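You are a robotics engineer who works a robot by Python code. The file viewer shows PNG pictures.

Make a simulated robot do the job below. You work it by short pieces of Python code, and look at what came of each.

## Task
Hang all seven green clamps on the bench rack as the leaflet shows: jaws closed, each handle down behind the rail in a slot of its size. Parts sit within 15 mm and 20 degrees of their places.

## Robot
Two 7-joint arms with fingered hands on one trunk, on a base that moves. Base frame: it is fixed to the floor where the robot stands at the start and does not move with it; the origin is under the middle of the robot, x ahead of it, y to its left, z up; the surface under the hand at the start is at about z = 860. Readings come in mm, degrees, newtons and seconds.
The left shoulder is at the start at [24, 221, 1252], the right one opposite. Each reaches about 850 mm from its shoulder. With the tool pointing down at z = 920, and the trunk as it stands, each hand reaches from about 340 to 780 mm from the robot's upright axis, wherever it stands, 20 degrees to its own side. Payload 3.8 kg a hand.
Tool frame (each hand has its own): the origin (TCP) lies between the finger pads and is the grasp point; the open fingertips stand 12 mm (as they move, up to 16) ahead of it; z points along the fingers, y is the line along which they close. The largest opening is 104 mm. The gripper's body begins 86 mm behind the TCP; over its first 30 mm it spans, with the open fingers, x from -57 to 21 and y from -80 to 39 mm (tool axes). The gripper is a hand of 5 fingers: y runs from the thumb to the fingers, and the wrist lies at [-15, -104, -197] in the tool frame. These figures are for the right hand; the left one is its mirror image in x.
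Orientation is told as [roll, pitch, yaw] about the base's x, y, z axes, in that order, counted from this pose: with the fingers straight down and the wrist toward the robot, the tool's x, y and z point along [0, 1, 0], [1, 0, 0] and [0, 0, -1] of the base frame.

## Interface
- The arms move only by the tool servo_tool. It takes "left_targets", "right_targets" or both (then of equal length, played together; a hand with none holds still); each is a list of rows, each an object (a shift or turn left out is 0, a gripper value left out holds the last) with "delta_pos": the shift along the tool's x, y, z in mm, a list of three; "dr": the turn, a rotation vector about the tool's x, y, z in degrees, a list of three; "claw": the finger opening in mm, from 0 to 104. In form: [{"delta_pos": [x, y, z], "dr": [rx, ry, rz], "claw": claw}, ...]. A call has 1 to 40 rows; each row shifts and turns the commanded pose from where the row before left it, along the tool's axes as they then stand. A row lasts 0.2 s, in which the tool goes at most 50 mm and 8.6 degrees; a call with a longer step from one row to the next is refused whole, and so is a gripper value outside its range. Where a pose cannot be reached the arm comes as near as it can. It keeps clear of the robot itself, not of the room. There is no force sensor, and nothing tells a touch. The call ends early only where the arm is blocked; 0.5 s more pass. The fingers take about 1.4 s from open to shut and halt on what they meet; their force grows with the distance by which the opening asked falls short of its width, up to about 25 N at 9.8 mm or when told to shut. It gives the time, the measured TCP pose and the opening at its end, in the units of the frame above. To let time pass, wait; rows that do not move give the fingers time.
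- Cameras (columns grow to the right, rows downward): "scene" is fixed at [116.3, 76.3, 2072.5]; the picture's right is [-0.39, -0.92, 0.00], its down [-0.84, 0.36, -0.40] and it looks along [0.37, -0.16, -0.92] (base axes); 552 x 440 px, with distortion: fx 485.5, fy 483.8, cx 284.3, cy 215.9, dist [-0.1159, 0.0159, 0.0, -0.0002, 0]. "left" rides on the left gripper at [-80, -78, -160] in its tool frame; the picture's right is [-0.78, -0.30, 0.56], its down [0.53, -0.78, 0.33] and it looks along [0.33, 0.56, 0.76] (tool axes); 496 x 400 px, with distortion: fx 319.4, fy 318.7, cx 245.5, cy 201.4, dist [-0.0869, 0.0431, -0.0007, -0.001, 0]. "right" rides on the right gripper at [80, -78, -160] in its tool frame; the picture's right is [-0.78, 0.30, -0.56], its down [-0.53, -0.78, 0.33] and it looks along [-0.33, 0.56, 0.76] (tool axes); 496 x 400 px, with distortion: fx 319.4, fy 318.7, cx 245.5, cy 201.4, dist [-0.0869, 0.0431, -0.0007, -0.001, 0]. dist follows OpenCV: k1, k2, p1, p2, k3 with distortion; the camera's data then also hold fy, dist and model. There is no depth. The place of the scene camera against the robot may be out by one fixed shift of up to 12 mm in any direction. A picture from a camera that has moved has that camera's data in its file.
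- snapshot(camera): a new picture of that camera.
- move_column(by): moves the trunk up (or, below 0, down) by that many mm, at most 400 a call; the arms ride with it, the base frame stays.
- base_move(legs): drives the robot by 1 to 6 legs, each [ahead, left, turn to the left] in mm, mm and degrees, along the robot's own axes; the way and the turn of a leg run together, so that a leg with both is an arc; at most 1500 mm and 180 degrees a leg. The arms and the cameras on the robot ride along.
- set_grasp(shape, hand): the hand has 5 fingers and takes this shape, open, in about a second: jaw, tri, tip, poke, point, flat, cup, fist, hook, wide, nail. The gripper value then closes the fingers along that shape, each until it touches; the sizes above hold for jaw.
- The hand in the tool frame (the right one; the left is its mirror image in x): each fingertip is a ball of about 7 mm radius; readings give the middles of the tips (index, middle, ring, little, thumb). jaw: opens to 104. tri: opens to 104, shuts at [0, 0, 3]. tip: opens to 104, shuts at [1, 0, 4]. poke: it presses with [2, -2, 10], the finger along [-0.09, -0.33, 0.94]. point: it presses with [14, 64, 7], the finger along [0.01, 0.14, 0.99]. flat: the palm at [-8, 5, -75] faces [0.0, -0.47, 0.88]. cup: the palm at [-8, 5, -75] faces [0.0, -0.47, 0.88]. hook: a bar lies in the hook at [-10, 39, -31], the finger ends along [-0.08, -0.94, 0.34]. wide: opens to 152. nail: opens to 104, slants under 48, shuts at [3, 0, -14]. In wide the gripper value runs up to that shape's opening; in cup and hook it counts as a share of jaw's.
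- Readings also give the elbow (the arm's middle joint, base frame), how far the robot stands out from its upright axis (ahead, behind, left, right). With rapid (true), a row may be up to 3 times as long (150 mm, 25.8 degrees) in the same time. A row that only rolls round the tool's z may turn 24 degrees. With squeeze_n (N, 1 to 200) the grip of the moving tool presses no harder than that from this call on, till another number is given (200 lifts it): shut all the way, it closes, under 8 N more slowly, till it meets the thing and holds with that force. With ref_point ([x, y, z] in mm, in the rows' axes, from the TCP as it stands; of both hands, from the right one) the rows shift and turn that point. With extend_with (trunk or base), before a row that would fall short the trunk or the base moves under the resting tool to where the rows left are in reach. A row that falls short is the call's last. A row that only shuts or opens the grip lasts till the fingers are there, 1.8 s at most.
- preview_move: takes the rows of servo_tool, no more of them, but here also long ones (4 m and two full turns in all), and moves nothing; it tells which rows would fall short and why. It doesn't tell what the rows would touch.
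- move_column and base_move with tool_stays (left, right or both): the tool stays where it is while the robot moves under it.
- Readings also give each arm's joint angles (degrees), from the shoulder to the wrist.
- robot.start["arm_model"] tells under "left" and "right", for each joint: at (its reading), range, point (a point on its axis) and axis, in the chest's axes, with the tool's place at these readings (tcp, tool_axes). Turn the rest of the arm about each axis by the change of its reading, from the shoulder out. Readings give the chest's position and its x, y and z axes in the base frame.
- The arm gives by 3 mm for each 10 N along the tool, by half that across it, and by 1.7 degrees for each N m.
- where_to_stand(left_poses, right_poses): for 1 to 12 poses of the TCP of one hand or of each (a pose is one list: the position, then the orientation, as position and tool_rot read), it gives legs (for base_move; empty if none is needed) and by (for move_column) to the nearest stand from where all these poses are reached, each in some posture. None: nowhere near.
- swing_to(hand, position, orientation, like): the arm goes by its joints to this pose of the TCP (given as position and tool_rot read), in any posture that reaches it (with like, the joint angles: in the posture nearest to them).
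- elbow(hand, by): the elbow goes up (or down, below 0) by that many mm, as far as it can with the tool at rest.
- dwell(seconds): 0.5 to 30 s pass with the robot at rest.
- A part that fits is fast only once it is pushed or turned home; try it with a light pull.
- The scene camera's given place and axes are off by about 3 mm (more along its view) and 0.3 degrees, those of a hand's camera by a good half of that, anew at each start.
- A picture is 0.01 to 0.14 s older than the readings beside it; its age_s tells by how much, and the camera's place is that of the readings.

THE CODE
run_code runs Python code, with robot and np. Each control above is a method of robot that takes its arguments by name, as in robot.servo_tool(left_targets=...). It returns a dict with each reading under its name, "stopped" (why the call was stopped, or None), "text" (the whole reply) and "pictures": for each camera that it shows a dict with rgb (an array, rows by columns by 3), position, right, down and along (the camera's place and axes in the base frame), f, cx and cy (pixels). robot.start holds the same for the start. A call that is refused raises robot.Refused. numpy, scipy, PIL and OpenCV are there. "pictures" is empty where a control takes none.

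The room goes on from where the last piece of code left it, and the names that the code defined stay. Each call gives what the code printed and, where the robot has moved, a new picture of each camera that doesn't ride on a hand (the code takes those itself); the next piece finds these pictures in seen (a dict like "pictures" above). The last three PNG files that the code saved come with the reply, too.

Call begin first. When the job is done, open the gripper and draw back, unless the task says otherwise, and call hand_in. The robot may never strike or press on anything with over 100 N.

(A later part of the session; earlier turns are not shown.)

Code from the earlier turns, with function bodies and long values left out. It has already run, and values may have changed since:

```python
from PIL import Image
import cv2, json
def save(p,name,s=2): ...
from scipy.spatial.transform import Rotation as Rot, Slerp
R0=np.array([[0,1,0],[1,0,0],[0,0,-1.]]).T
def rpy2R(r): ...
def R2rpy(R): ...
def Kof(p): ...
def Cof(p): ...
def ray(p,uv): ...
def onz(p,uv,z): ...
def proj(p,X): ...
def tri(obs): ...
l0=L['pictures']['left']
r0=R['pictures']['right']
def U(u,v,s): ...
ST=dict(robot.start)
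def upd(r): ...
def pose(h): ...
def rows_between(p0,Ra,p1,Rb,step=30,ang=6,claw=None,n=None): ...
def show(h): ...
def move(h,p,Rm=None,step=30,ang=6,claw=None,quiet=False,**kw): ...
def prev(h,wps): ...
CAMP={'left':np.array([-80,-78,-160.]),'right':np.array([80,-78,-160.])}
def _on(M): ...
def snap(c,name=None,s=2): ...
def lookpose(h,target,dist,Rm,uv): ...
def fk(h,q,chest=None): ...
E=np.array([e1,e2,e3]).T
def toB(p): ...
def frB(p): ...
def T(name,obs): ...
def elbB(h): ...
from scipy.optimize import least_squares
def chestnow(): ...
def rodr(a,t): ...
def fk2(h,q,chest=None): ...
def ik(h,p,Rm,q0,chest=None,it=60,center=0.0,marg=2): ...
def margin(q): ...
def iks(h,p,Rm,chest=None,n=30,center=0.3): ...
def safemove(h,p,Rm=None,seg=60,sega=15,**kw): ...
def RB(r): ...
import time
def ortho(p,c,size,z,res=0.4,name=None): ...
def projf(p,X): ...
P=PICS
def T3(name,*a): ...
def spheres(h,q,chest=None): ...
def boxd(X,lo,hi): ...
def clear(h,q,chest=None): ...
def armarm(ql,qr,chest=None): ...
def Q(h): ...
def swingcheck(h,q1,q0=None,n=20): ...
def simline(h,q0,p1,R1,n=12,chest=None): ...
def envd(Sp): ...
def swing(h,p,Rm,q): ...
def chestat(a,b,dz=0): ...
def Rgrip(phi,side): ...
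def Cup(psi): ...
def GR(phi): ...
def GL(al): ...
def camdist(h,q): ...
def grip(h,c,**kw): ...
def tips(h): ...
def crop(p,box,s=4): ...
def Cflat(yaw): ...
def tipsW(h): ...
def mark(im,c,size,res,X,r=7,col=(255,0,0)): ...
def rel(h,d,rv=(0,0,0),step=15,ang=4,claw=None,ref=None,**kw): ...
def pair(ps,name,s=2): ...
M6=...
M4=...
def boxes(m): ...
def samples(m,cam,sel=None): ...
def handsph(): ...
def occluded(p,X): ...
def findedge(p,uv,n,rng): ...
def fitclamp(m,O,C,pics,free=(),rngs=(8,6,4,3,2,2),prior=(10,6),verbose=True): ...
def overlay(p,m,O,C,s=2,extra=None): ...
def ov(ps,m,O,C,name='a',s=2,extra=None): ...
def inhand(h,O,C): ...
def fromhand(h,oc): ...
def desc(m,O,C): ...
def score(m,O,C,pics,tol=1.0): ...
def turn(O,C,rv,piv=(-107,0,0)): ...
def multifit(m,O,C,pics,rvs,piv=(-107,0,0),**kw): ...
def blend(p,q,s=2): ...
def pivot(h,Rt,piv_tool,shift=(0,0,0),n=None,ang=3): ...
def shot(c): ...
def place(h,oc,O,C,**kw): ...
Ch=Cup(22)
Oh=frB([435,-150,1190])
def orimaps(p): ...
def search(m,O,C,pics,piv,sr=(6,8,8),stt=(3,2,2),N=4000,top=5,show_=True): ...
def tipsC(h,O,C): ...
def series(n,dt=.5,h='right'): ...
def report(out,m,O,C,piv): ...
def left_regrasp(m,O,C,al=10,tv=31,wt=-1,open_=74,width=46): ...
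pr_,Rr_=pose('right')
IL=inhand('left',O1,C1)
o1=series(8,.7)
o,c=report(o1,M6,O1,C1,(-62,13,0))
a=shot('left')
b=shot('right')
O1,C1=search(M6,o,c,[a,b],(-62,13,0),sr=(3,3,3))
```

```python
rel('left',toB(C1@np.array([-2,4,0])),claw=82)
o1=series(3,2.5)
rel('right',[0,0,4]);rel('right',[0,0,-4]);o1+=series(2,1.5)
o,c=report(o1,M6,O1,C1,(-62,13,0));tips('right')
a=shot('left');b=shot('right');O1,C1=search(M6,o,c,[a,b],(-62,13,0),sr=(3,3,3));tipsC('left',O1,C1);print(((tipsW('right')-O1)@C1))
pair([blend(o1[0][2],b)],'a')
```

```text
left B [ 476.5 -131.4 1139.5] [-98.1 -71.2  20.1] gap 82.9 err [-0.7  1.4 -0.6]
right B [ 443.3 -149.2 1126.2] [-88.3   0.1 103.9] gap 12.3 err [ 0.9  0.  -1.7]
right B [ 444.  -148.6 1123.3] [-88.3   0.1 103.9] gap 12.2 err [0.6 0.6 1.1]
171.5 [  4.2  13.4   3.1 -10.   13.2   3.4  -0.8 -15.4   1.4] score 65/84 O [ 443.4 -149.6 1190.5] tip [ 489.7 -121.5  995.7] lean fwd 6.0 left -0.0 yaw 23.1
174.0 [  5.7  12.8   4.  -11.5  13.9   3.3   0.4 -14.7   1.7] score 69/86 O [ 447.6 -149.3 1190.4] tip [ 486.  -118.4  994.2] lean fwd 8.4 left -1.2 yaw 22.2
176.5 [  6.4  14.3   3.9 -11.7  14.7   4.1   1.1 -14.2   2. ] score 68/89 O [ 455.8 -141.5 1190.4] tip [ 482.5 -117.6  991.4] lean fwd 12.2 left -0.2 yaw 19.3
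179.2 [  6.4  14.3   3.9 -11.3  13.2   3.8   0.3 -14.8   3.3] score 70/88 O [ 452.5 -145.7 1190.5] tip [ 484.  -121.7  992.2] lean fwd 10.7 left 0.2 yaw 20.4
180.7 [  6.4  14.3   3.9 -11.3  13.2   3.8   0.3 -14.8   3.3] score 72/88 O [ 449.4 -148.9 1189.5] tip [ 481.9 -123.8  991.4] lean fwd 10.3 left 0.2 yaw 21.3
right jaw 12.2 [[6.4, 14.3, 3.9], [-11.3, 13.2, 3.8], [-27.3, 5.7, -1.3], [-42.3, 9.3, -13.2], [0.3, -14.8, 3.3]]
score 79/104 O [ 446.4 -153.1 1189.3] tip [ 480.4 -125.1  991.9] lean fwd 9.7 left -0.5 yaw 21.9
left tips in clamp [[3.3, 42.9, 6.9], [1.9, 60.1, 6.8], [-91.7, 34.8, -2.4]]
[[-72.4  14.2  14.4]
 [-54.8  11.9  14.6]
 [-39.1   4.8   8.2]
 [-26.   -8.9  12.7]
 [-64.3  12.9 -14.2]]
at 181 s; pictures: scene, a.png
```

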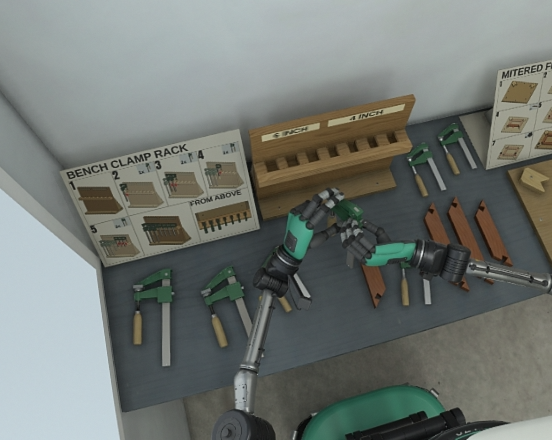

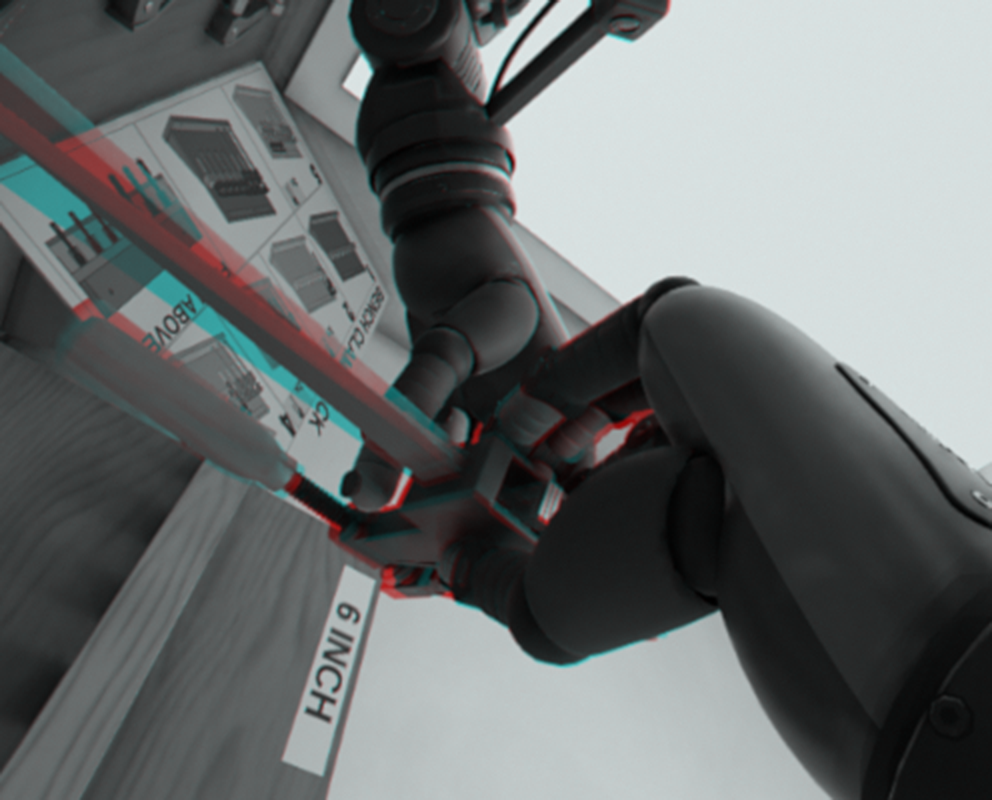

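```python
RK=dict(arf=616.5,arb=638.,ab=669.,zt=1080.,zb=1057.,zB=1196.,half=185.7,pitch=48.9,w6=12.3,w4=9.6,lz0=1163.,lz1=1185.,l6L=-13.,l6R=-142.,l4L=-162.,l4R=-340.,tb=16.,af=613.,zf=880.,bc=-176.)
def slotb(i,k=None): k=k or RK;return k['bc']+(4-i)*k['pitch']
def racksamples(k,cam):
    Pn=[];Tn=[];W=[];bL=k['bc']+k['half'];bR=k['bc']-k['half']
    def seg(p,q,n,ok=True):
        p=np.array(p,float);q=np.array(q,float);t=((np.arange(n)+.8)/(n+.6))[:,None];Pn.append(p+(q-p)*t);Tn.append(np.tile((q-p)/np.linalg.norm(q-p),(n,1)));W.append(np.full(n,ok))
    for l,r in(('l6L','l6R'),('l4L','l4R')):
        for z in('lz0','lz1'): seg([k['ab'],k[l],k[z]],[k['ab'],k[r],k[z]],6)
        for e in(l,r): seg([k['ab'],k[e],k['lz0']+2],[k['ab'],k[e],k['lz1']-2],4)
    aa=k['ab']+(k['tb'] if cam[2]>k['zB'] else 0);seg([aa,bL,k['zB']],[aa,bR,k['zB']],12)
    for bb,s in((bL,1),(bR,-1)):
        ins=(cam[1]-bb)*s<0
        seg([k['ab'],bb,k['zt']+10],[k['ab'],bb,k['zB']],8,ins);seg([k['ab']+k['tb'],bb,k['zt']+30],[k['ab']+k['tb'],bb,k['zB']],6,not ins)
        seg([k['ab'],bb,k['zf']+10],[k['ab'],bb,k['zf']+90],5,ins)
        seg([k['arf'],bb,k['zb']+2],[k['arf'],bb,k['zt']-2],3,ins);seg([k['arf'],bb,k['zt']],[k['ab'],bb,k['zt']],5,ins and cam[2]>k['zt']+20)
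    seg([k['arf'],bL,k['zb']],[k['arf'],bR,k['zb']],16)
    seg([k['af'],bL,860],[k['af'],bR,860],10)
    for i in range(1,8):
        c=slotb(i,k);w=k['w6'] if i<4 else k['w4'];up=cam[2]>k['zt']+30
        seg([k['arb'],c+w-3,k['zt']],[k['arb'],c-w+3,k['zt']],2,up)
        for s in(1,-1): seg([k['arb']+4,c+s*w,k['zt']-2],[k['ab']-3,c+s*w,k['zt']-2],3,up)
    return np.vstack(Pn),np.vstack(Tn),np.concatenate(W)
def corrected(p,x):
    q=dict(p);Rr=Rot.from_rotvec(frB(x[3:6]),degrees=True).as_matrix();base=p.get('raw',p);Cq=Rr@Cof(base)
    q['raw']={k:base[k] for k in('position','right','down','along')};q['position']=np.array(base['position'])+frB(x[:3]);q['right'],q['down'],q['along']=Cq.T;q['corr']=np.array(x)
    if 'occ' in p: q['occ0']=p.get('occ0',p['occ']);q['occ']=np.c_[(q['occ0'][:,:3]-base['position'])@Rr.T+q['position'],q['occ0'][:,3]]
    return q
def ownmask(p,uv):
    if 'occ' in p: return np.zeros(len(uv),bool)
    u,v=uv.T
    if p['cam']=='left': u=495-u
    return cv2.fillPoly(np.zeros((400,496),np.uint8),[np.array([[244,175],[335,132],[496,255],[496,400],[430,400],[365,305],[195,385],[185,345],[290,235],[250,200]])],1)[np.clip(v.astype(int),0,399),np.clip(u.astype(int),0,495)]>0
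def rackobs(p,k,rng,boxes_=()):
    Pn,Tn,ok=racksamples(k,toB(p['position']));X=Pn@E.T;uv=projf(p,X);t=projf(p,X+Tn@E.T)-uv;t/=np.linalg.norm(t,axis=1)[:,None]+1e-9;n=np.c_[-t[:,1],t[:,0]]
    H,W=p['rgb'].shape[:2];ok=ok&(uv[:,0]>5)&(uv[:,0]<W-6)&(uv[:,1]>5)&(uv[:,1]<H-6)&(((X-p['position'])@Cof(p))[:,2]>50)&~occluded(p,X)&~ownmask(p,uv)
    for m,O,C in boxes_:
        cam=(np.array(p['position'])-O)@C;Pc=(X-O)@C
        for lo,hi in(([-m['Lb'],-13,-6],[0,13,6]),([m['b0']-3,-24,-13],[3,m['vh']+14,13]),([-m['Lh']-2,m['vh']-12,-12],[m['b0'],m['vh']+12,12])):
            dv=cam-Pc+1e-9;t1=(np.array(lo)-Pc)/dv;t2=(np.array(hi)-Pc)/dv;tn=np.minimum(t1,t2).max(1);tf=np.maximum(t1,t2).min(1);ok&=~((tf>tn)&(tf>0)&(tn<1))
    s,g=findedge(p,np.where(ok[:,None],uv,50),n,rng);ok&=(g>5)&(np.abs(s)<rng-.1);return uv+s[:,None]*n,n,ok
SIG=np.array([2,2,2,.3,.3,.3])
def rackres(p,k,ob):
    Pn,_,_=racksamples(k,toB(p['position']));e,n,ok=ob;return ((projf(p,Pn[ok]@E.T)-e[ok])*n[ok]).sum(1)
def anchor(p,k=None,boxes_=(),rngs=(6,4,3,2),x0=None,verbose=True):
    k=k or RK;findedge(p,np.array([[50.,50]]),np.array([[1.,0]]),2);x=np.zeros(6) if x0 is None else x0
    for rng in rngs:
        ob=rackobs(corrected(p,x),k,rng,boxes_)
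        f=lambda x:np.r_[rackres(corrected(p,x),k,ob),x/SIG*.6]
        x=least_squares(f,x,loss='cauchy',f_scale=max(.5,rng/4),max_nfev=10).x
    r=f(x)[:-6]
    if verbose:print(p['cam'],'anchor n',len(r),'inl',int((np.abs(r)<.7).sum()),np.round(x,2).tolist())
    return corrected(p,x)
P['r0']=r0;P['l0']=l0
names=['r0','r1','r2','r3','r3b','l0','l2','lf2','r4','r6']
for n in names:P[n]['cam']='left' if n[0]=='l' else 'right'
t=time.time();AN=[anchor(P[n]) for n in names]
keys=[k for k in RK if k not in('bc','zt')];K0=dict(RK)
for rng in(4,3,2):
    obs=[rackobs(p,RK,rng) for p in AN]
    def f(x):
        k=dict(RK);k.update({kk:K0[kk]+v for kk,v in zip(keys,x)});xs=x[len(keys):].reshape(-1,6)
        return np.concatenate([rackres(corrected(p,xx),k,ob) for p,xx,ob in zip(AN,xs,obs)]+[(xs/SIG*.6).ravel(),x[:len(keys)]/8])
    x=least_squares(f,np.r_[[RK[k]-K0[k] for k in keys],np.concatenate([p['corr'] for p in AN])],loss='cauchy',f_scale=max(.5,rng/4),max_nfev=8).x
    RK.update({kk:K0[kk]+v for kk,v in zip(keys,x)});AN=[corrected(p,xx) for p,xx in zip(AN,x[len(keys):].reshape(-1,6))]
print({k:round(float(v),1) for k,v in RK.items()},time.time()-t)
for n,p in zip(names,AN):print(n,np.round(p['corr'],2).tolist())
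def rackpts(p): Pn,_,ok=racksamples(RK,toB(p['position']));return Pn[ok]@E.T
Image.fromarray(np.hstack([overlay(AN[i],None,None,None,2,rackpts(AN[i])) for i in(3,6)])).save('a.png')
```

```text
right anchor n 144 inl 129 [8.77, 0.32, -0.2, 0.0, 0.64, -0.05]
right anchor n 138 inl 122 [3.43, -1.16, -1.31, -0.05, 0.31, -0.03]
right anchor n 49 inl 38 [6.78, 4.69, -0.45, 0.05, 0.63, 0.09]
right anchor n 104 inl 84 [3.65, 0.47, -0.3, -0.06, 0.43, 0.01]
right anchor n 71 inl 60 [6.47, 1.57, 4.08, -0.03, 1.01, -0.39]
left anchor n 28 inl 24 [0.81, -2.4, 0.44, 0.06, 0.03, -0.13]
left anchor n 107 inl 95 [4.65, 4.63, -1.5, 0.17, 0.44, -0.04]
left anchor n 16 inl 16 [4.78, -4.02, -1.61, 0.07, -0.05, -0.05]
right anchor n 16 inl 15 [0.27, 0.15, 0.03, 0.17, 0.06, 0.01]
right anchor n 12 inl 12 [-0.09, 4.63, -0.23, 0.06, 0.03, 0.07]
{'arf': 617.0, 'arb': 636.7, 'ab': 667.9, 'zt': 1080.0, 'zb': 1052.7, 'zB': 1194.0, 'half': 187.3, 'pitch': 49.4, 'w6': 12.4, 'w4': 9.5, 'lz0': 1164.3, 'lz1': 1188.8, 'l6L': -12.8, 'l6R': -141.8, 'l4L': -161.1, 'l4R': -339.8, 'tb': 17.6, 'af': 612.7, 'zf': 880.0, 'bc': -176.0} 23.43127679824829
r0 [1.22, -0.48, 0.18, 0.04, 0.12, -0.04]
r1 [-1.45, -0.81, 0.09, -0.05, -0.02, -0.05]
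r2 [-0.26, 1.57, -0.14, 0.11, 0.09, 0.18]
r3 [-1.91, 1.23, 0.89, -0.12, -0.03, -0.03]
r3b [0.27, 1.11, 3.0, -0.07, 0.37, -0.13]
l0 [-0.08, -0.28, 0.37, -0.08, 0.02, -0.09]
l2 [0.38, 3.23, 0.19, 0.23, 0.07, 0.02]
lf2 [0.97, -0.27, 0.59, -0.1, -0.12, 0.02]
r4 [0.18, -0.61, -0.77, 0.07, 0.0, -0.18]
r6 [0.02, 3.38, -0.28, -0.02, 0.06, 0.03]
at 181 s; pictures: a.png
```

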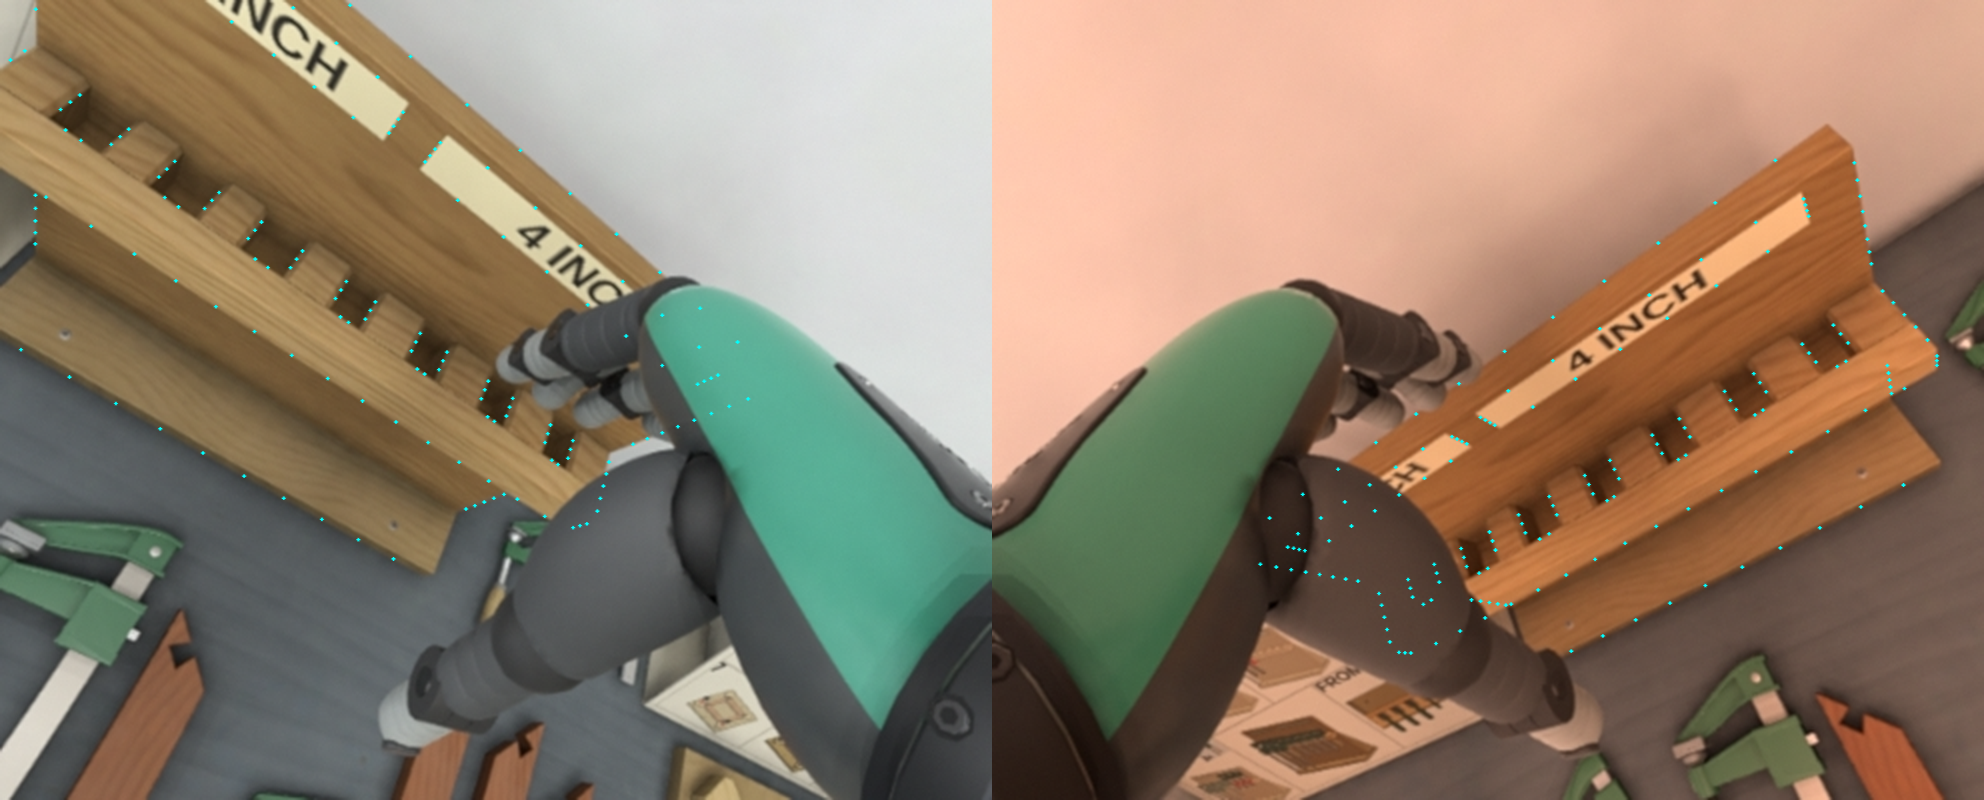

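```python
fr=('bt','bk','bw','vh','Lb','Lh','r','b1','bv0','bv1','sr','fr')
ps=[P['r4'],P['r3b'],P['r5']]
for p_ in ps:p_['cam']='right'
o,c,m=fitclamp(M6,frB([546,-166,869]),Cflat(-.65),[P['r4'],P['r3b']],free=fr,rngs=(5,4,3,2,2));print(toB(o),R2rpy(E.T@c@R0))
print({k:round(float(v),1) for k,v in m.items()})
im1=overlay(P['r4'],m,o,c,2)
o4,c4,m4=fitclamp(M4,frB([528,-5,867]),Cflat(16.5),[P['r5']],free=fr,rngs=(5,4,3,2,2),prior=(1.5,1.5));print(toB(o4),R2rpy(E.T@c4@R0))
print({k:round(float(v),1) for k,v in m4.items()})
oE,cE,mE=fitclamp(m4,frB([432,-378,867]),Cflat(-16.5),[P['r6'],P['r7']],free=fr,rngs=(10,7,5,4,3,2,2),prior=(3,2));print(toB(oE),R2rpy(E.T@cE@R0))
print({k:round(float(v),1) for k,v in mE.items()})
Image.fromarray(np.hstack([im1[:,:600],overlay(P['r5'],m4,o4,c4,2)[:,:600],overlay(P['r7'],mE,oE,cE,2)[:,:600]])).save('a.png')
def orthoC(p,O,C,ur=(-175,10),vr=(-25,85),w=0,res=.2):
    u=np.arange(ur[1],ur[0],-res);v=np.arange(vr[1],vr[0],-res);Uu,Vv=np.meshgrid(u,v,indexing='ij')
    uv=projf(p,np.stack([Uu,Vv,np.full_like(Uu,w)],-1).reshape(-1,3)@C.T+O).reshape(len(u),len(v),2).astype(np.float32);im=cv2.remap(p['rgb'],uv[...,0],uv[...,1],cv2.INTER_CUBIC)
    for a_ in range(-240,11,10):
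        y=int(round((ur[1]-a_)/res));cv2.line(im,(0,y),(10,y),(255,255,0),1);cv2.putText(im,str(a_),(12,y+4),0,.35,(255,255,0),1)
    for b_ in range(-20,100,10):
        x=int(round((vr[1]-b_)/res));cv2.line(im,(x,0),(x,10),(255,255,0),1);cv2.putText(im,str(b_),(x-8,22),0,.35,(255,255,0),1)
    return im
Image.fromarray(np.hstack([orthoC(P['r5'],o4,c4,w=3),orthoC(P['r7'],oE,cE,w=3)])).save('b.png')
```

```text
fit n [79, 88] inl 159 med 0.16 d [ 3.4 -1.1  0.2  6.2 -1.2  0.2] {'bt': np.float64(1.7), 'bk': np.float64(2.6), 'bw': np.float64(9.6), 'vh': np.float64(72.7), 'Lb': np.float64(247.0), 'Lh': np.float64(189.0), 'r': np.float64(9.9), 'b1': np.float64(-47.0), 'bv0': np.float64(-17.3), 'bv1': np.float64(18.9), 'sr': np.float64(3.9), 'fr': np.float64(4.3)}
[ 549.5 -166.7  868.3] [ 6.2 -1.2 -0.5]
{'Lb': 247.0, 'bw': 9.6, 'bt': 1.7, 'b0': -87.2, 'b1': -47.0, 'bv0': -17.3, 'bv1': 18.9, 'bk': 2.6, 'vh': 72.7, 'Lh': 189.0, 'r': 9.9, 'h0': -128.0, 's0': -101.0, 's1': -82.0, 'sr': 3.9, 'f0': -110.0, 'f1': -104.0, 'fr': 4.3, 'j0': -26.5, 'jv0': -14.5, 'jv1': 13.0, 'jk': 7.5}
fit n [106] inl 99 med 0.08 d [ 1.   2.5 -0.1 -0.2  2.3 -1.4] {'bt': np.float64(1.8), 'bk': np.float64(2.3), 'bw': np.float64(7.2), 'vh': np.float64(56.0), 'Lb': np.float64(158.6), 'Lh': np.float64(164.2), 'r': np.float64(6.6), 'b1': np.float64(-27.7), 'bv0': np.float64(-12.2), 'bv1': np.float64(11.2), 'sr': np.float64(1.0), 'fr': np.float64(3.4)}
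[528.2  -4.7 863.4] [-0.2  2.3 15.1]
{'Lb': 158.6, 'bw': 7.2, 'bt': 1.8, 'b0': -48.5, 'b1': -27.7, 'bv0': -12.2, 'bv1': 11.2, 'bk': 2.3, 'vh': 56.0, 'Lh': 164.2, 'r': 6.6, 'h0': -112.0, 's0': -91.0, 's1': -68.0, 'sr': 1.0, 'f0': -98.0, 'f1': -93.0, 'fr': 3.4, 'j0': -18.0, 'jv0': -11.0, 'jv1': 10.0, 'jk': 5.5}
fit n [44, 85] inl 120 med 0.03 d [-3.9  0.1  5.6  0.  -0.5  0.2] {'bt': np.float64(-0.3), 'bk': np.float64(1.1), 'bw': np.float64(7.4), 'vh': np.float64(56.8), 'Lb': np.float64(154.8), 'Lh': np.float64(164.2), 'r': np.float64(8.0), 'b1': np.float64(-27.2), 'bv0': np.float64(-11.7), 'bv1': np.float64(10.6), 'sr': np.float64(2.9), 'fr': np.float64(5.8)}
[ 428.5 -376.6  873.3] [  0.   -0.5 -16.3]
{'Lb': 154.8, 'bw': 7.4, 'bt': -0.3, 'b0': -48.5, 'b1': -27.2, 'bv0': -11.7, 'bv1': 10.6, 'bk': 1.1, 'vh': 56.8, 'Lh': 164.2, 'r': 8.0, 'h0': -112.0, 's0': -91.0, 's1': -68.0, 'sr': 2.9, 'f0': -98.0, 'f1': -93.0, 'fr': 5.8, 'j0': -18.0, 'jv0': -11.0, 'jv1': 10.0, 'jk': 5.5}
at 181 s; pictures: a.png, b.png
```

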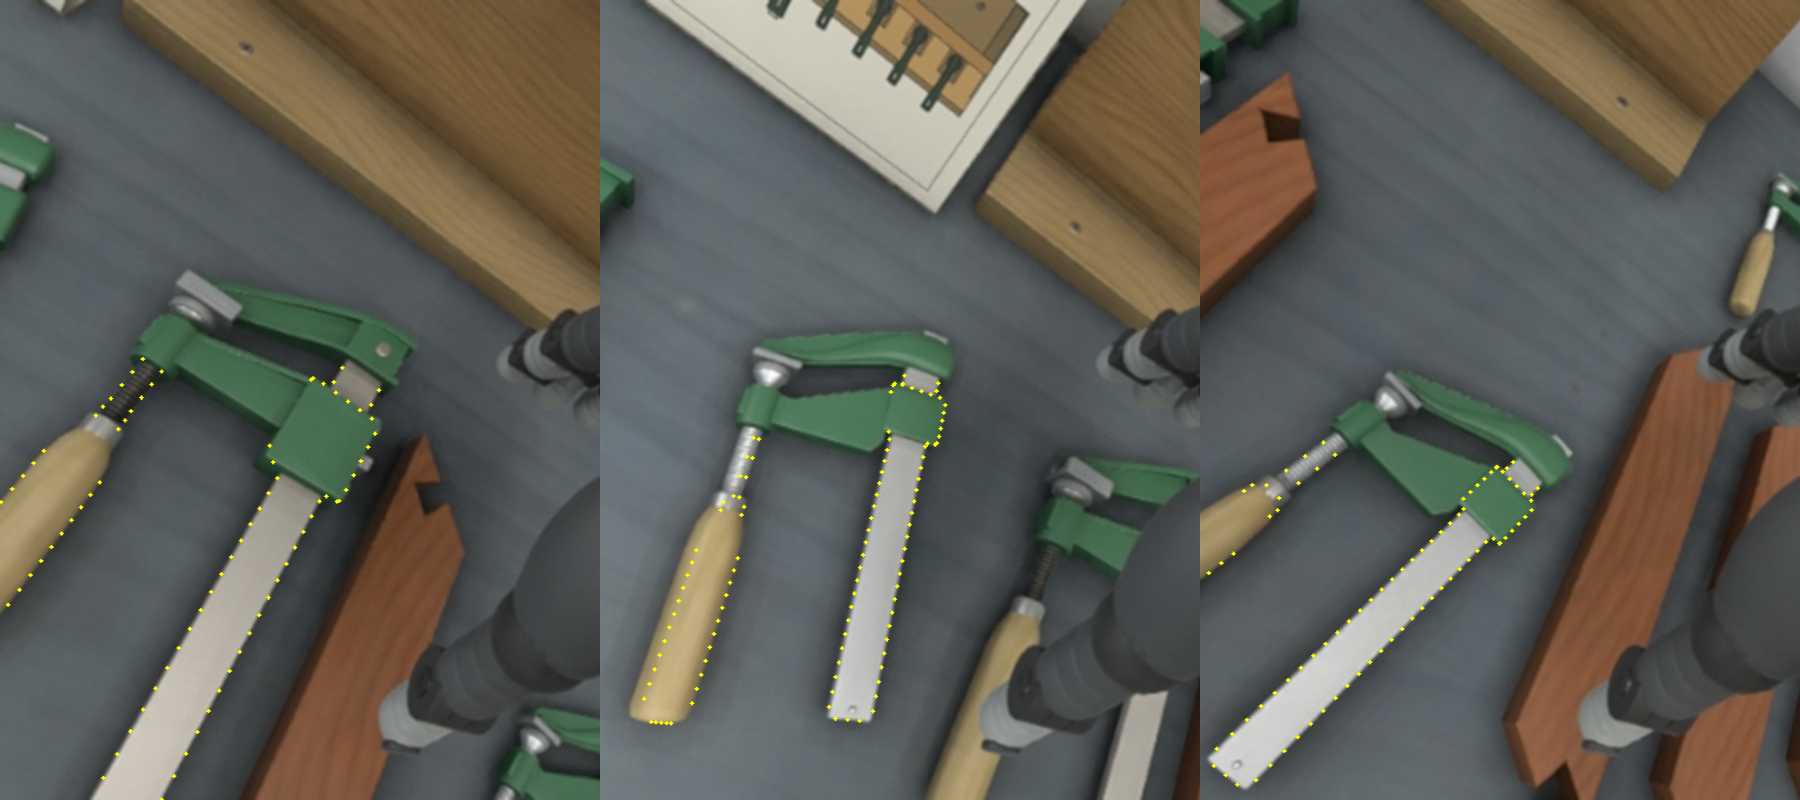

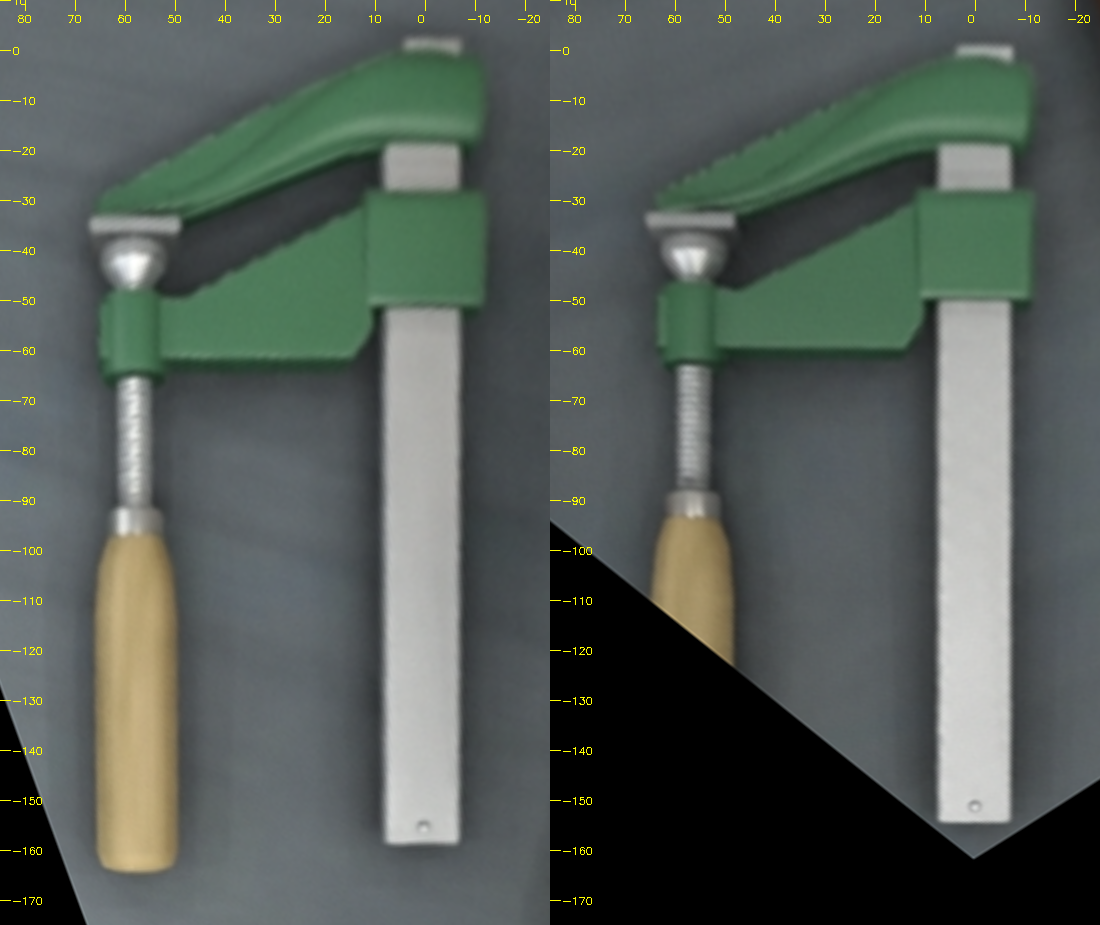

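```python
M6.update(bt=2.9,bk=8.7,vh=72.3,Lb=244.5,Lh=188.5,b1=-47.)
M4.update(bw=7.3,bt=2.1,b0=-50.,b1=-28.,bv0=-11.7,bv1=11.2,bk=5.8,vh=56.8,Lb=156.,Lh=162.5,r=8.,h0=-110.,s0=-87.,s1=-67.,sr=3.2,f0=-94.,f1=-89.,fr=5.,j0=-18.5)
O1,C1=search(M6,O1,C1,[a,b],(-62,13,0),sr=(1,1,1),stt=(1,1,1));IR=inhand('right',O1,C1)
def Clean(fwd=0,left=0,yaw=0):
    return E@Rot.from_euler('zyx',[yaw,fwd,-left],degrees=True).as_matrix()@E.T@Cup(0)
def atip(m,tipB,C): return frB(tipB)-C@np.array([-m['Lh'],m['vh'],0])
def handfor(oc,O,C): Rt=C@oc[1].T;return O-Rt@oc[0],Rt
Ct=Clean(-3);Ot=atip(M6,[651,slotb(1),1095],Ct);desc(M6,Ot,Ct)
pt,Rt=handfor(IR,Ot,Ct);print(toB(pt),R2rpy(Rt))
qa=simline('right',Q('right'),pt+frB([-90,0,10]),Rt);qr1=simline('right',qa,pt,Rt);qr2=simline('right',qr1,pt+[0,0,-128],Rt)
for rr in([0,-30,-60],[0,-45,-75],[0,-55,-90],[-20,-45,-60]):
    Rv=RB(rr);pv=lookpose('left',frB([650,-28,1120]),340,Rv,(375,200))
    q0_=simline('left',Q('left'),pose('left')[0]+C1@np.array([0,0,120]),pose('left')[1])
    print(rr,'tcp',toB(pv),'cam',toB(pv+Rv@CAMP['left']));q=simline('left',q0_,pv,Rv);print(armarm(q,qr1),armarm(q,qa))
```

```text
score 71/107 O [ 446.5 -152.3 1189.1] tip [ 480.6 -125.2  991.9] lean fwd 9.8 left -0.1 yaw 21.9
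O [ 568.9  -27.9 1279.5] tip [ 651.   -27.9 1095. ] lean fwd -3.0 left 0.0 yaw 0.0
[ 581.7  -27.7 1214.8] [-100.4    3.9   81.7]
right line: q [ 53.5  -1.1 -53.9  88.7 -12.2 -33.5 -51.3] err 0.0 margin 22 clear (136, 'table') elbow [ 148.6 -398.2 1082. ]
right line: q [ 62.8  -6.6 -51.7  63.   -9.6 -17.6 -50.1] err 0.0 margin 16 clear (74, 'rack') elbow [ 170.  -370.8 1125.5]
right line: q [ 46.3 -16.9 -34.3  50.8 -32.1   0.6 -54.8] err 0.0 margin 6 clear (17, 'rack') elbow [ 118.6 -326.9 1070.7]
left line: q [ 38.6  54.2 -50.1  82.3  29.8  58.5  65.6] err 0.0 margin 57 clear (94, 'table') elbow [  37.6  237.9 1110.5]
[0, -30, -60] tcp [ 650.4  120.5 1218.2] cam [ 507.6  207.4 1319.8]
left line: q [ 99.7  23.8 -60.5   4.  -57.   87.3 101.7] err 114.9 margin 2 clear (77, 'rack') elbow [ 185.1  108.7 1300.9]
12.106062971318146 59.48699608048702
left line: q [ 38.6  54.2 -50.1  82.3  29.8  58.5  65.6] err 0.0 margin 57 clear (94, 'table') elbow [  37.6  237.9 1110.5]
[0, -45, -75] tcp [ 683.4  135.7 1181.6] cam [ 562.4  277.1 1241.8]
left line: q [ 82.8  32.2 -23.9  26.9 -71.2 102.9 103.9] err 233.8 margin 12 clear (93, 'rack') elbow [ 165.7  159.9 1235.9]
17.519240175751463 17.416503745296218
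left line: q [ 38.6  54.2 -50.1  82.3  29.8  58.5  65.6] err 0.0 margin 57 clear (94, 'table') elbow [  37.6  237.9 1110.5]
[0, -55, -90] tcp [ 724.6  129.9 1154.7] cam [ 644.4  305.7 1184.8]
left line: q [ 76.3  30.3 -11.2  28.7 -66.  109.4 106.5] err 297.6 margin 6 clear (103, 'rack') elbow [ 164.2  156.8 1208.6]
18.210790693010807 2.5275217858938426
left line: q [ 38.6  54.2 -50.1  82.3  29.8  58.5  65.6] err 0.0 margin 57 clear (94, 'table') elbow [  37.6  237.9 1110.5]
[-20, -45, -60] tcp [ 692.4  140.9 1157.2] cam [ 584.7  287.  1229.9]
left line: q [ 80.2  32.3 -21.5  26.9 -70.6 104.7 116.4] err 262.5 margin 10 clear (95, 'rack') elbow [ 163.8  161.5 1225.1]
24.080565361962393 12.639692229281877
at 181 s; pictures: none, as the robot has not moved
```

```python
ch=chestat(-60,-115)
qr1,e,_=ik('right',pt,Rt,qr1,ch,center=.2);qr2,e2,_=ik('right',pt+[0,0,-128],Rt,qr1,ch);print(qr1,qr2,e,e2)
res=[]
for rr in [[r_,p_,y_] for r_ in(-30,0,30) for p_ in(-25,-45,-65) for y_ in(-20,-45,-70)]:
  for uv in((375,200),(390,300)):
    Rv=RB(rr);pv=lookpose('left',frB([650,-28,1120]),340,Rv,uv)
    q,e,pts=ik('left',pv,Rv,[50,40,-50,80,20,-10,50],ch,center=.2);cam=toB(pv+Rv@CAMP['left']);d=np.array([650,-28,1120])-cam
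    if e<2 and margin(q)>15:
        print(rr,uv,'tcp',toB(pv),'az %.0f el %.0f'%(np.degrees(np.arctan2(d[1],d[0])),np.degrees(np.arcsin(-d[2]/340))),q,'elb',round(toB(pts[3])[1]),clear('left',q,ch),round(armarm(q,qr1,ch)))
```

```text
[ 56.9  14.6 -54.9  92.4  -3.1 -26.5 -48. ] [ 38.9   8.5 -48.1  83.5 -24.1 -11.3 -44.7] 2.8471088780074927e-07 0.009667294317775249
[-30, -25, -20] (375, 200) tcp [ 608.2  135.4 1177.1] az -52 el 34 [ 109.9   50.3 -115.3   60.8  -13.1   40.6  138.5] elb 310 (70, 'lwall') 106
[-30, -25, -20] (390, 300) tcp [ 657.    93.8 1247.7] az -55 el 49 [ 110.6   32.7 -114.    37.2  -12.8   49.7  144.8] elb 238 (76, 'wall') 89
[-30, -45, -20] (375, 200) tcp [ 595.2  140.1 1141.1] az -47 el 16 [ 91.2  60.1 -99.7  71.2  12.6  33.2  96.8] elb 341 (39, 'lwall') 107
[-30, -45, -20] (390, 300) tcp [ 618.  108. 1228.] az -46 el 32 [ 106.1   54.3 -108.3   69.     9.5   30.4  109.1] elb 324 (56, 'lwall') 83
[-30, -65, -20] (375, 200) tcp [ 594.6  140.3 1102.5] az -46 el -2 [ 62.7  54.2 -72.3  62.9  24.5  46.4  66.1] elb 323 (57, 'lwall') 120
[-30, -65, -20] (390, 300) tcp [ 587.6  119.  1195.3] az -43 el 14 [ 75.   61.1 -78.3  76.5  27.9  35.7  69.8] elb 345 (35, 'lwall') 79
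[0, -25, -20] (375, 200) tcp [ 563.3   83.  1229. ] az -19 el 41 [ 89.6  57.  -67.8  97.   68.2 -51.4  24.1] elb 333 (47, 'lwall') 41
[0, -25, -20] (390, 300) tcp [ 613.1   23.6 1284.8] az -7 el 55 [ 98.2  39.7 -69.7  79.   68.3 -55.7  22.2] elb 268 (92, 'rack') 22
[0, -25, -45] (375, 200) tcp [ 618.3  109.2 1229. ] az -44 el 41 [ 116.8   43.6 -113.8   58.5  -28.6   44.8  129.1] elb 285 (81, 'rack') 76
[0, -25, -45] (390, 300) tcp [ 638.4   34.4 1284.8] az -32 el 55 [ 99.8  30.9 -67.7  48.9 106.7 -58.3 -31. ] elb 229 (87, 'rack') 51
[0, -45, -20] (375, 200) tcp [ 535.1   93.2 1181.6] az -19 el 21 [ 54.4  68.5 -47.4 114.8  33.3 -27.8  46.8] elb 367 (13, 'lwall') 36
[0, -45, -20] (390, 300) tcp [ 563.1   41.8 1256.9] az -11 el 35 [ 71.6  56.3 -52.8 108.3  40.  -40.   41.2] elb 333 (47, 'lwall') 4
[0, -45, -45] (375, 200) tcp [ 597.1  130.5 1181.6] az -44 el 21 [ 102.    60.  -104.4   74.7   -1.3   31.1   93.8] elb 341 (39, 'lwall') 84
[0, -45, -45] (390, 300) tcp [ 600.8   72.  1256.9] az -36 el 35 [ 118.1   53.7 -115.7   78.    -0.4   25.1  103.8] elb 322 (58, 'lwall') 49
[0, -65, -20] (375, 200) tcp [ 523.7   97.4 1126.7] az -19 el 1 [ 10.3  44.6 -11.4 113.4  -4.9  -6.2  51.1] elb 304 (76, 'lwall') 60
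[0, -65, -20] (390, 300) tcp [ 525.1   55.7 1212.6] az -12 el 16 [ 25.9  48.8 -20.  119.6   1.7 -21.6  52. ] elb 316 (64, 'lwall') -2
[0, -65, -45] (375, 200) tcp [ 588.5  139.  1126.7] az -44 el 1 [ 65.   59.3 -72.   71.5  21.2  40.5  58.2] elb 340 (40, 'lwall') 101
[0, -65, -45] (390, 300) tcp [ 572.1  100.6 1212.6] az -37 el 16 [ 76.9  65.1 -77.3  86.1  24.2  28.3  61.5] elb 355 (25, 'lwall') 52
[30, -25, -20] (375, 200) tcp [ 527.5    5.9 1244.7] az 14 el 33 [ 84.3  36.7 -62.  108.9  26.5 -87.   33.5] elb 257 (117, 'rack') -23
[30, -25, -20] (390, 300) tcp [ 584.1  -62.2 1280.2] az 32 el 40 [ 92.1  19.6 -64.9  86.3  25.4 -83.6  30.8] elb 176 (98, 'rack') 31
[30, -25, -45] (375, 200) tcp [ 553.3   54.5 1244.7] az -11 el 33 [ 91.7  56.4 -70.6 105.1  57.1 -49.4   9.2] elb 331 (49, 'lwall') 5
[30, -25, -45] (390, 300) tcp [ 575.8  -31.1 1280.2] az 7 el 40 [ 96.   39.6 -70.3  95.2  52.4 -56.6  13.4] elb 268 (108, 'rack') -1
[30, -25, -70] (375, 200) tcp [ 597.3   87.7 1244.7] az -36 el 33 [ 122.1   51.7 -115.4   77.5  -31.5   32.6  105.9] elb 315 (65, 'lwall') 40
[30, -25, -70] (390, 300) tcp [ 581.5    0.5 1280.2] az -18 el 40 [ 135.2   41.2 -127.9   83.4  -25.6   23.4  114.5] elb 278 (102, 'lwall') 7
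[30, -45, -20] (375, 200) tcp [ 494.6   17.9 1193.8] az 9 el 15 [ 42.3  33.7 -39.1 127.4 -12.2 -75.7  32.1] elb 249 (131, 'lwall') -23
[30, -45, -20] (390, 300) tcp [ 535.5  -44.5 1253.4] az 22 el 26 [ 59.9  21.6 -46.2 112.8  -9.8 -80.7  31. ] elb 191 (123, 'rack') -30
[30, -45, -45] (375, 200) tcp [ 528.6   79.3 1193.8] az -16 el 15 [ 55.   68.3 -48.8 118.6  22.1 -27.3  36.6] elb 366 (14, 'lwall') 10
[30, -45, -45] (390, 300) tcp [ 539.2    5.5 1253.4] az -3 el 26 [ 68.1  54.  -52.5 116.2  26.3 -42.5  31.5] elb 325 (55, 'lwall') -12
[30, -45, -70] (375, 200) tcp [ 585.3  120.6 1193.8] az -41 el 15 [ 96.8  64.2 -96.5  82.5  -0.9  28.3  70.8] elb 353 (27, 'lwall') 61
[30, -45, -70] (390, 300) tcp [ 563.8   49.2 1253.4] az -28 el 26 [ 116.5   61.5 -111.8   93.8    2.7   16.6   76.9] elb 346 (34, 'lwall') 7
[30, -65, -20] (375, 200) tcp [ 480.    23.2 1134.1] az 8 el -2 [  7.8  18.9 -26.1 125.7 -55.3 -41.3  48.4] elb 185 (132, 'rack') -3
[30, -65, -20] (390, 300) tcp [ 498.4  -31.  1210.4] az 18 el 11 [ 27.8  16.5 -36.6 122.9 -45.8 -56.8  40.1] elb 169 (94, 'table') -25
[30, -65, -45] (375, 200) tcp [ 517.6   90.2 1134.1] az -17 el -2 [  8.9  42.1 -10.7 115.6 -15.   -5.7  46.1] elb 295 (85, 'lwall') 46
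[30, -65, -45] (390, 300) tcp [ 511.3   33.4 1210.4] az -7 el 11 [ 23.9  45.6 -21.6 123.2  -9.  -23.1  45.4] elb 304 (76, 'lwall') -11
[30, -65, -70] (375, 200) tcp [ 580.   135.1 1134.1] az -42 el -2 [ 54.9  59.6 -58.6  76.4  15.8  39.   47. ] elb 342 (38, 'lwall') 88
[30, -65, -70] (390, 300) tcp [ 550.3   86.2 1210.4] az -32 el 11 [ 57.9  65.8 -56.2  94.5  18.   24.3  49.3] elb 359 (21, 'lwall') 25
at 181 s; pictures: none, as the robot has not moved
```

```python
r=upd(robot.base_move(legs=[[60,45,0]]));print(toB([*ST['robot x, y, heading'][:2],0]),ST['robot x, y, heading'])
O1,C1=fromhand('right',IR)
a=shot('left');b=shot('right');O1,C1=search(M6,O1,C1,[a,b],(-62,13,0),sr=(2,2,4),stt=(2,2,2));tipsC('left',O1,C1);tipsC('right',O1,C1);IR=inhand('right',O1,C1)
thumb=(tipsW('left')[4]-O1)@C1
if thumb[0]<-85:
    rel('left',toB(C1@np.array([0,0,70])),step=20)
    Rv=RB([0,-50,-45]);pv=lookpose('left',frB([650,-28,1120]),340,Rv,(385,240));print(toB(pv))
    safemove('left',pv,Rv,seg=70,sega=20);print(elbB('left'))
a=shot('left');b=shot('right');pair([a,b],'a')
```

```text
[ -50.  -162.6    0. ] [-72.4, -153.9, -7.8]
score 67/105 O [ 506.5 -105.  1190.5] tip [537.9 -82.4 992.4] lean fwd 10.5 left 1.5 yaw 22.7
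left tips in clamp [[3.0, 40.6, 3.9], [2.1, 57.9, 3.6], [-92.4, 35.1, -2.9]]
right tips in clamp [[-72.8, 14.1, 13.6], [-55.1, 11.3, 14.4], [-64.7, 11.2, -13.8]]
left B [ 506.8  -19.9 1144.2] [-98.1 -71.2  20.3] gap 82.9 err [-1.9  1.7  1.5]
[ 593.5  115.5 1203.8]
left [ 605.8   30.1 1203.1] [ -0.5 -50.  -53. ] gap 83.0 q [ 82.5  63.4 -75.7  74.4 -16.2  35.8 101. ] elb [ 165.1  290.  1232. ] t 187.0
   err [ 2.  -0.6 -0.7] 0.4
[ 122.6  310.4 1232. ]
at 187 s; pictures: scene, a.png
```

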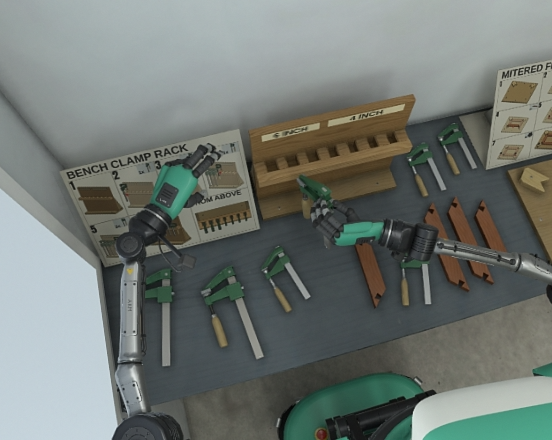

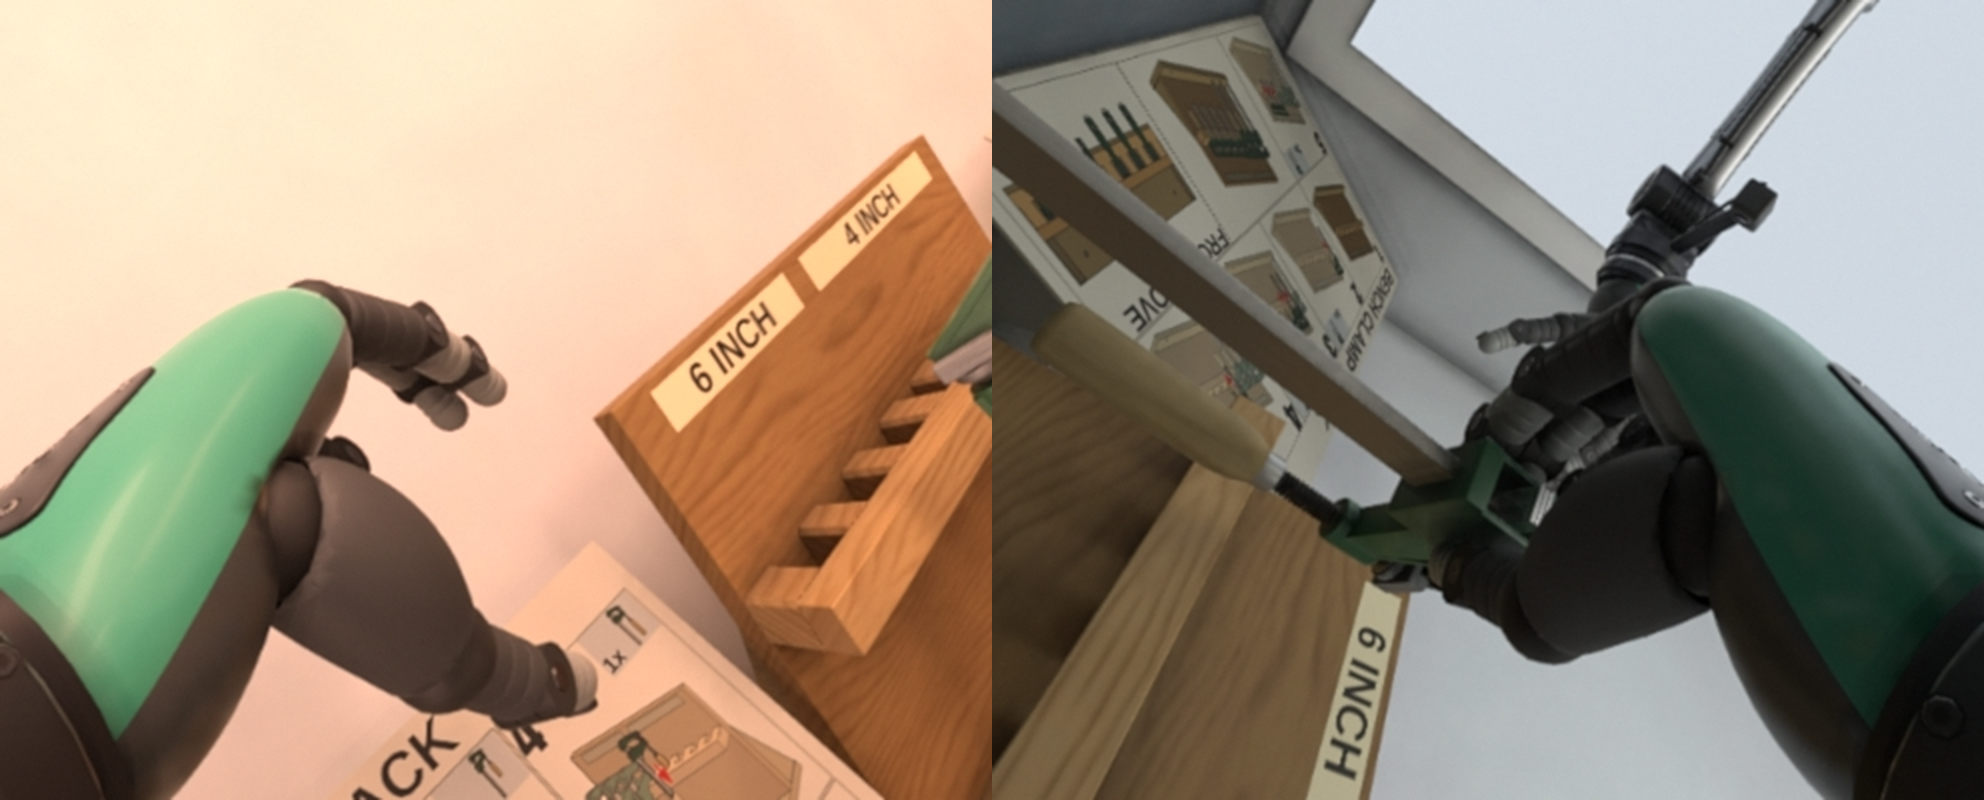

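```python
def goclamp(m,tipB,C,step=20,ang=4,quiet=True):
    pt,Rt=handfor(IR,atip(m,tipB,C),C);return move('right',pt,Rt,step=step,ang=ang,quiet=quiet)
XC={'left':None,'right':None}
def measure(m,piv,sr=(2,3,4),stt=(2,2,2),extra=(),cams=('left','right')):
    global O1,C1,IR,a,b
    ps=[shot(c) for c in cams];O1,C1=fromhand('right',IR)
    ps=[anchor(p,boxes_=[(m,O1,C1)]+list(extra)) for p in ps]
    O1,C1=search(m,O1,C1,ps,piv,sr=sr,stt=stt,N=2400)
    a,b=ps[0],ps[-1]
    # in-hand pose through the anchored right camera
    p_,R_=pose('right');Rr=Cof(b)@Cof(b['raw']).T;pa=b['position']+Rr@(p_-np.array(b['raw']['position']));Ra=Rr@R_
    IR=(Ra.T@(O1-pa),Ra.T@C1)
    Image.fromarray(np.hstack([overlay(p,m,O1,C1,2,rackpts(p)) for p in ps])).save('a.png')
    return toB(O1+C1@np.array([-m['Lh'],m['vh'],0]))
goclamp(M6,[560,-45,1108],Clean(5,0,6),step=25)
goclamp(M6,[645,slotb(1),1100],Clean(-3),step=20,quiet=False)
tip=measure(M6,(-62,13,0));print(ST['t'])
```

```text
right [ 498.7 -120.6 1237.5] [-93.8   2.1  87.5] gap 11.8 q [ 59.   19.1 -57.5 108.7   7.7 -39.  -46.3] elb [ 153.  -481.7 1107.4] t 189.3
   err [3.  1.4 2.1] 0.3
right [ 565.3 -109.8 1217.3] [-101.2    3.    81.4] gap 12.8 q [ 55.8   7.9 -55.6  90.3 -11.1 -28.8 -44.8] elb [ 157.4 -423.6 1090.3] t 190.6
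   err [-0.6 -1.8 -1.6] 0.5
left anchor n 47 inl 39 [4.44, -0.66, 3.25, 0.02, 0.01, -0.27]
right anchor n 10 inl 7 [-0.09, 0.12, 0.68, -0.05, -0.05, -0.0]
score 100/160 O [ 563.9  -30.2 1283.3] tip [ 638.   -20.8 1095.8] lean fwd -0.6 left -2.9 yaw -0.3
190.6
at 191 s; pictures: scene, a.png
```

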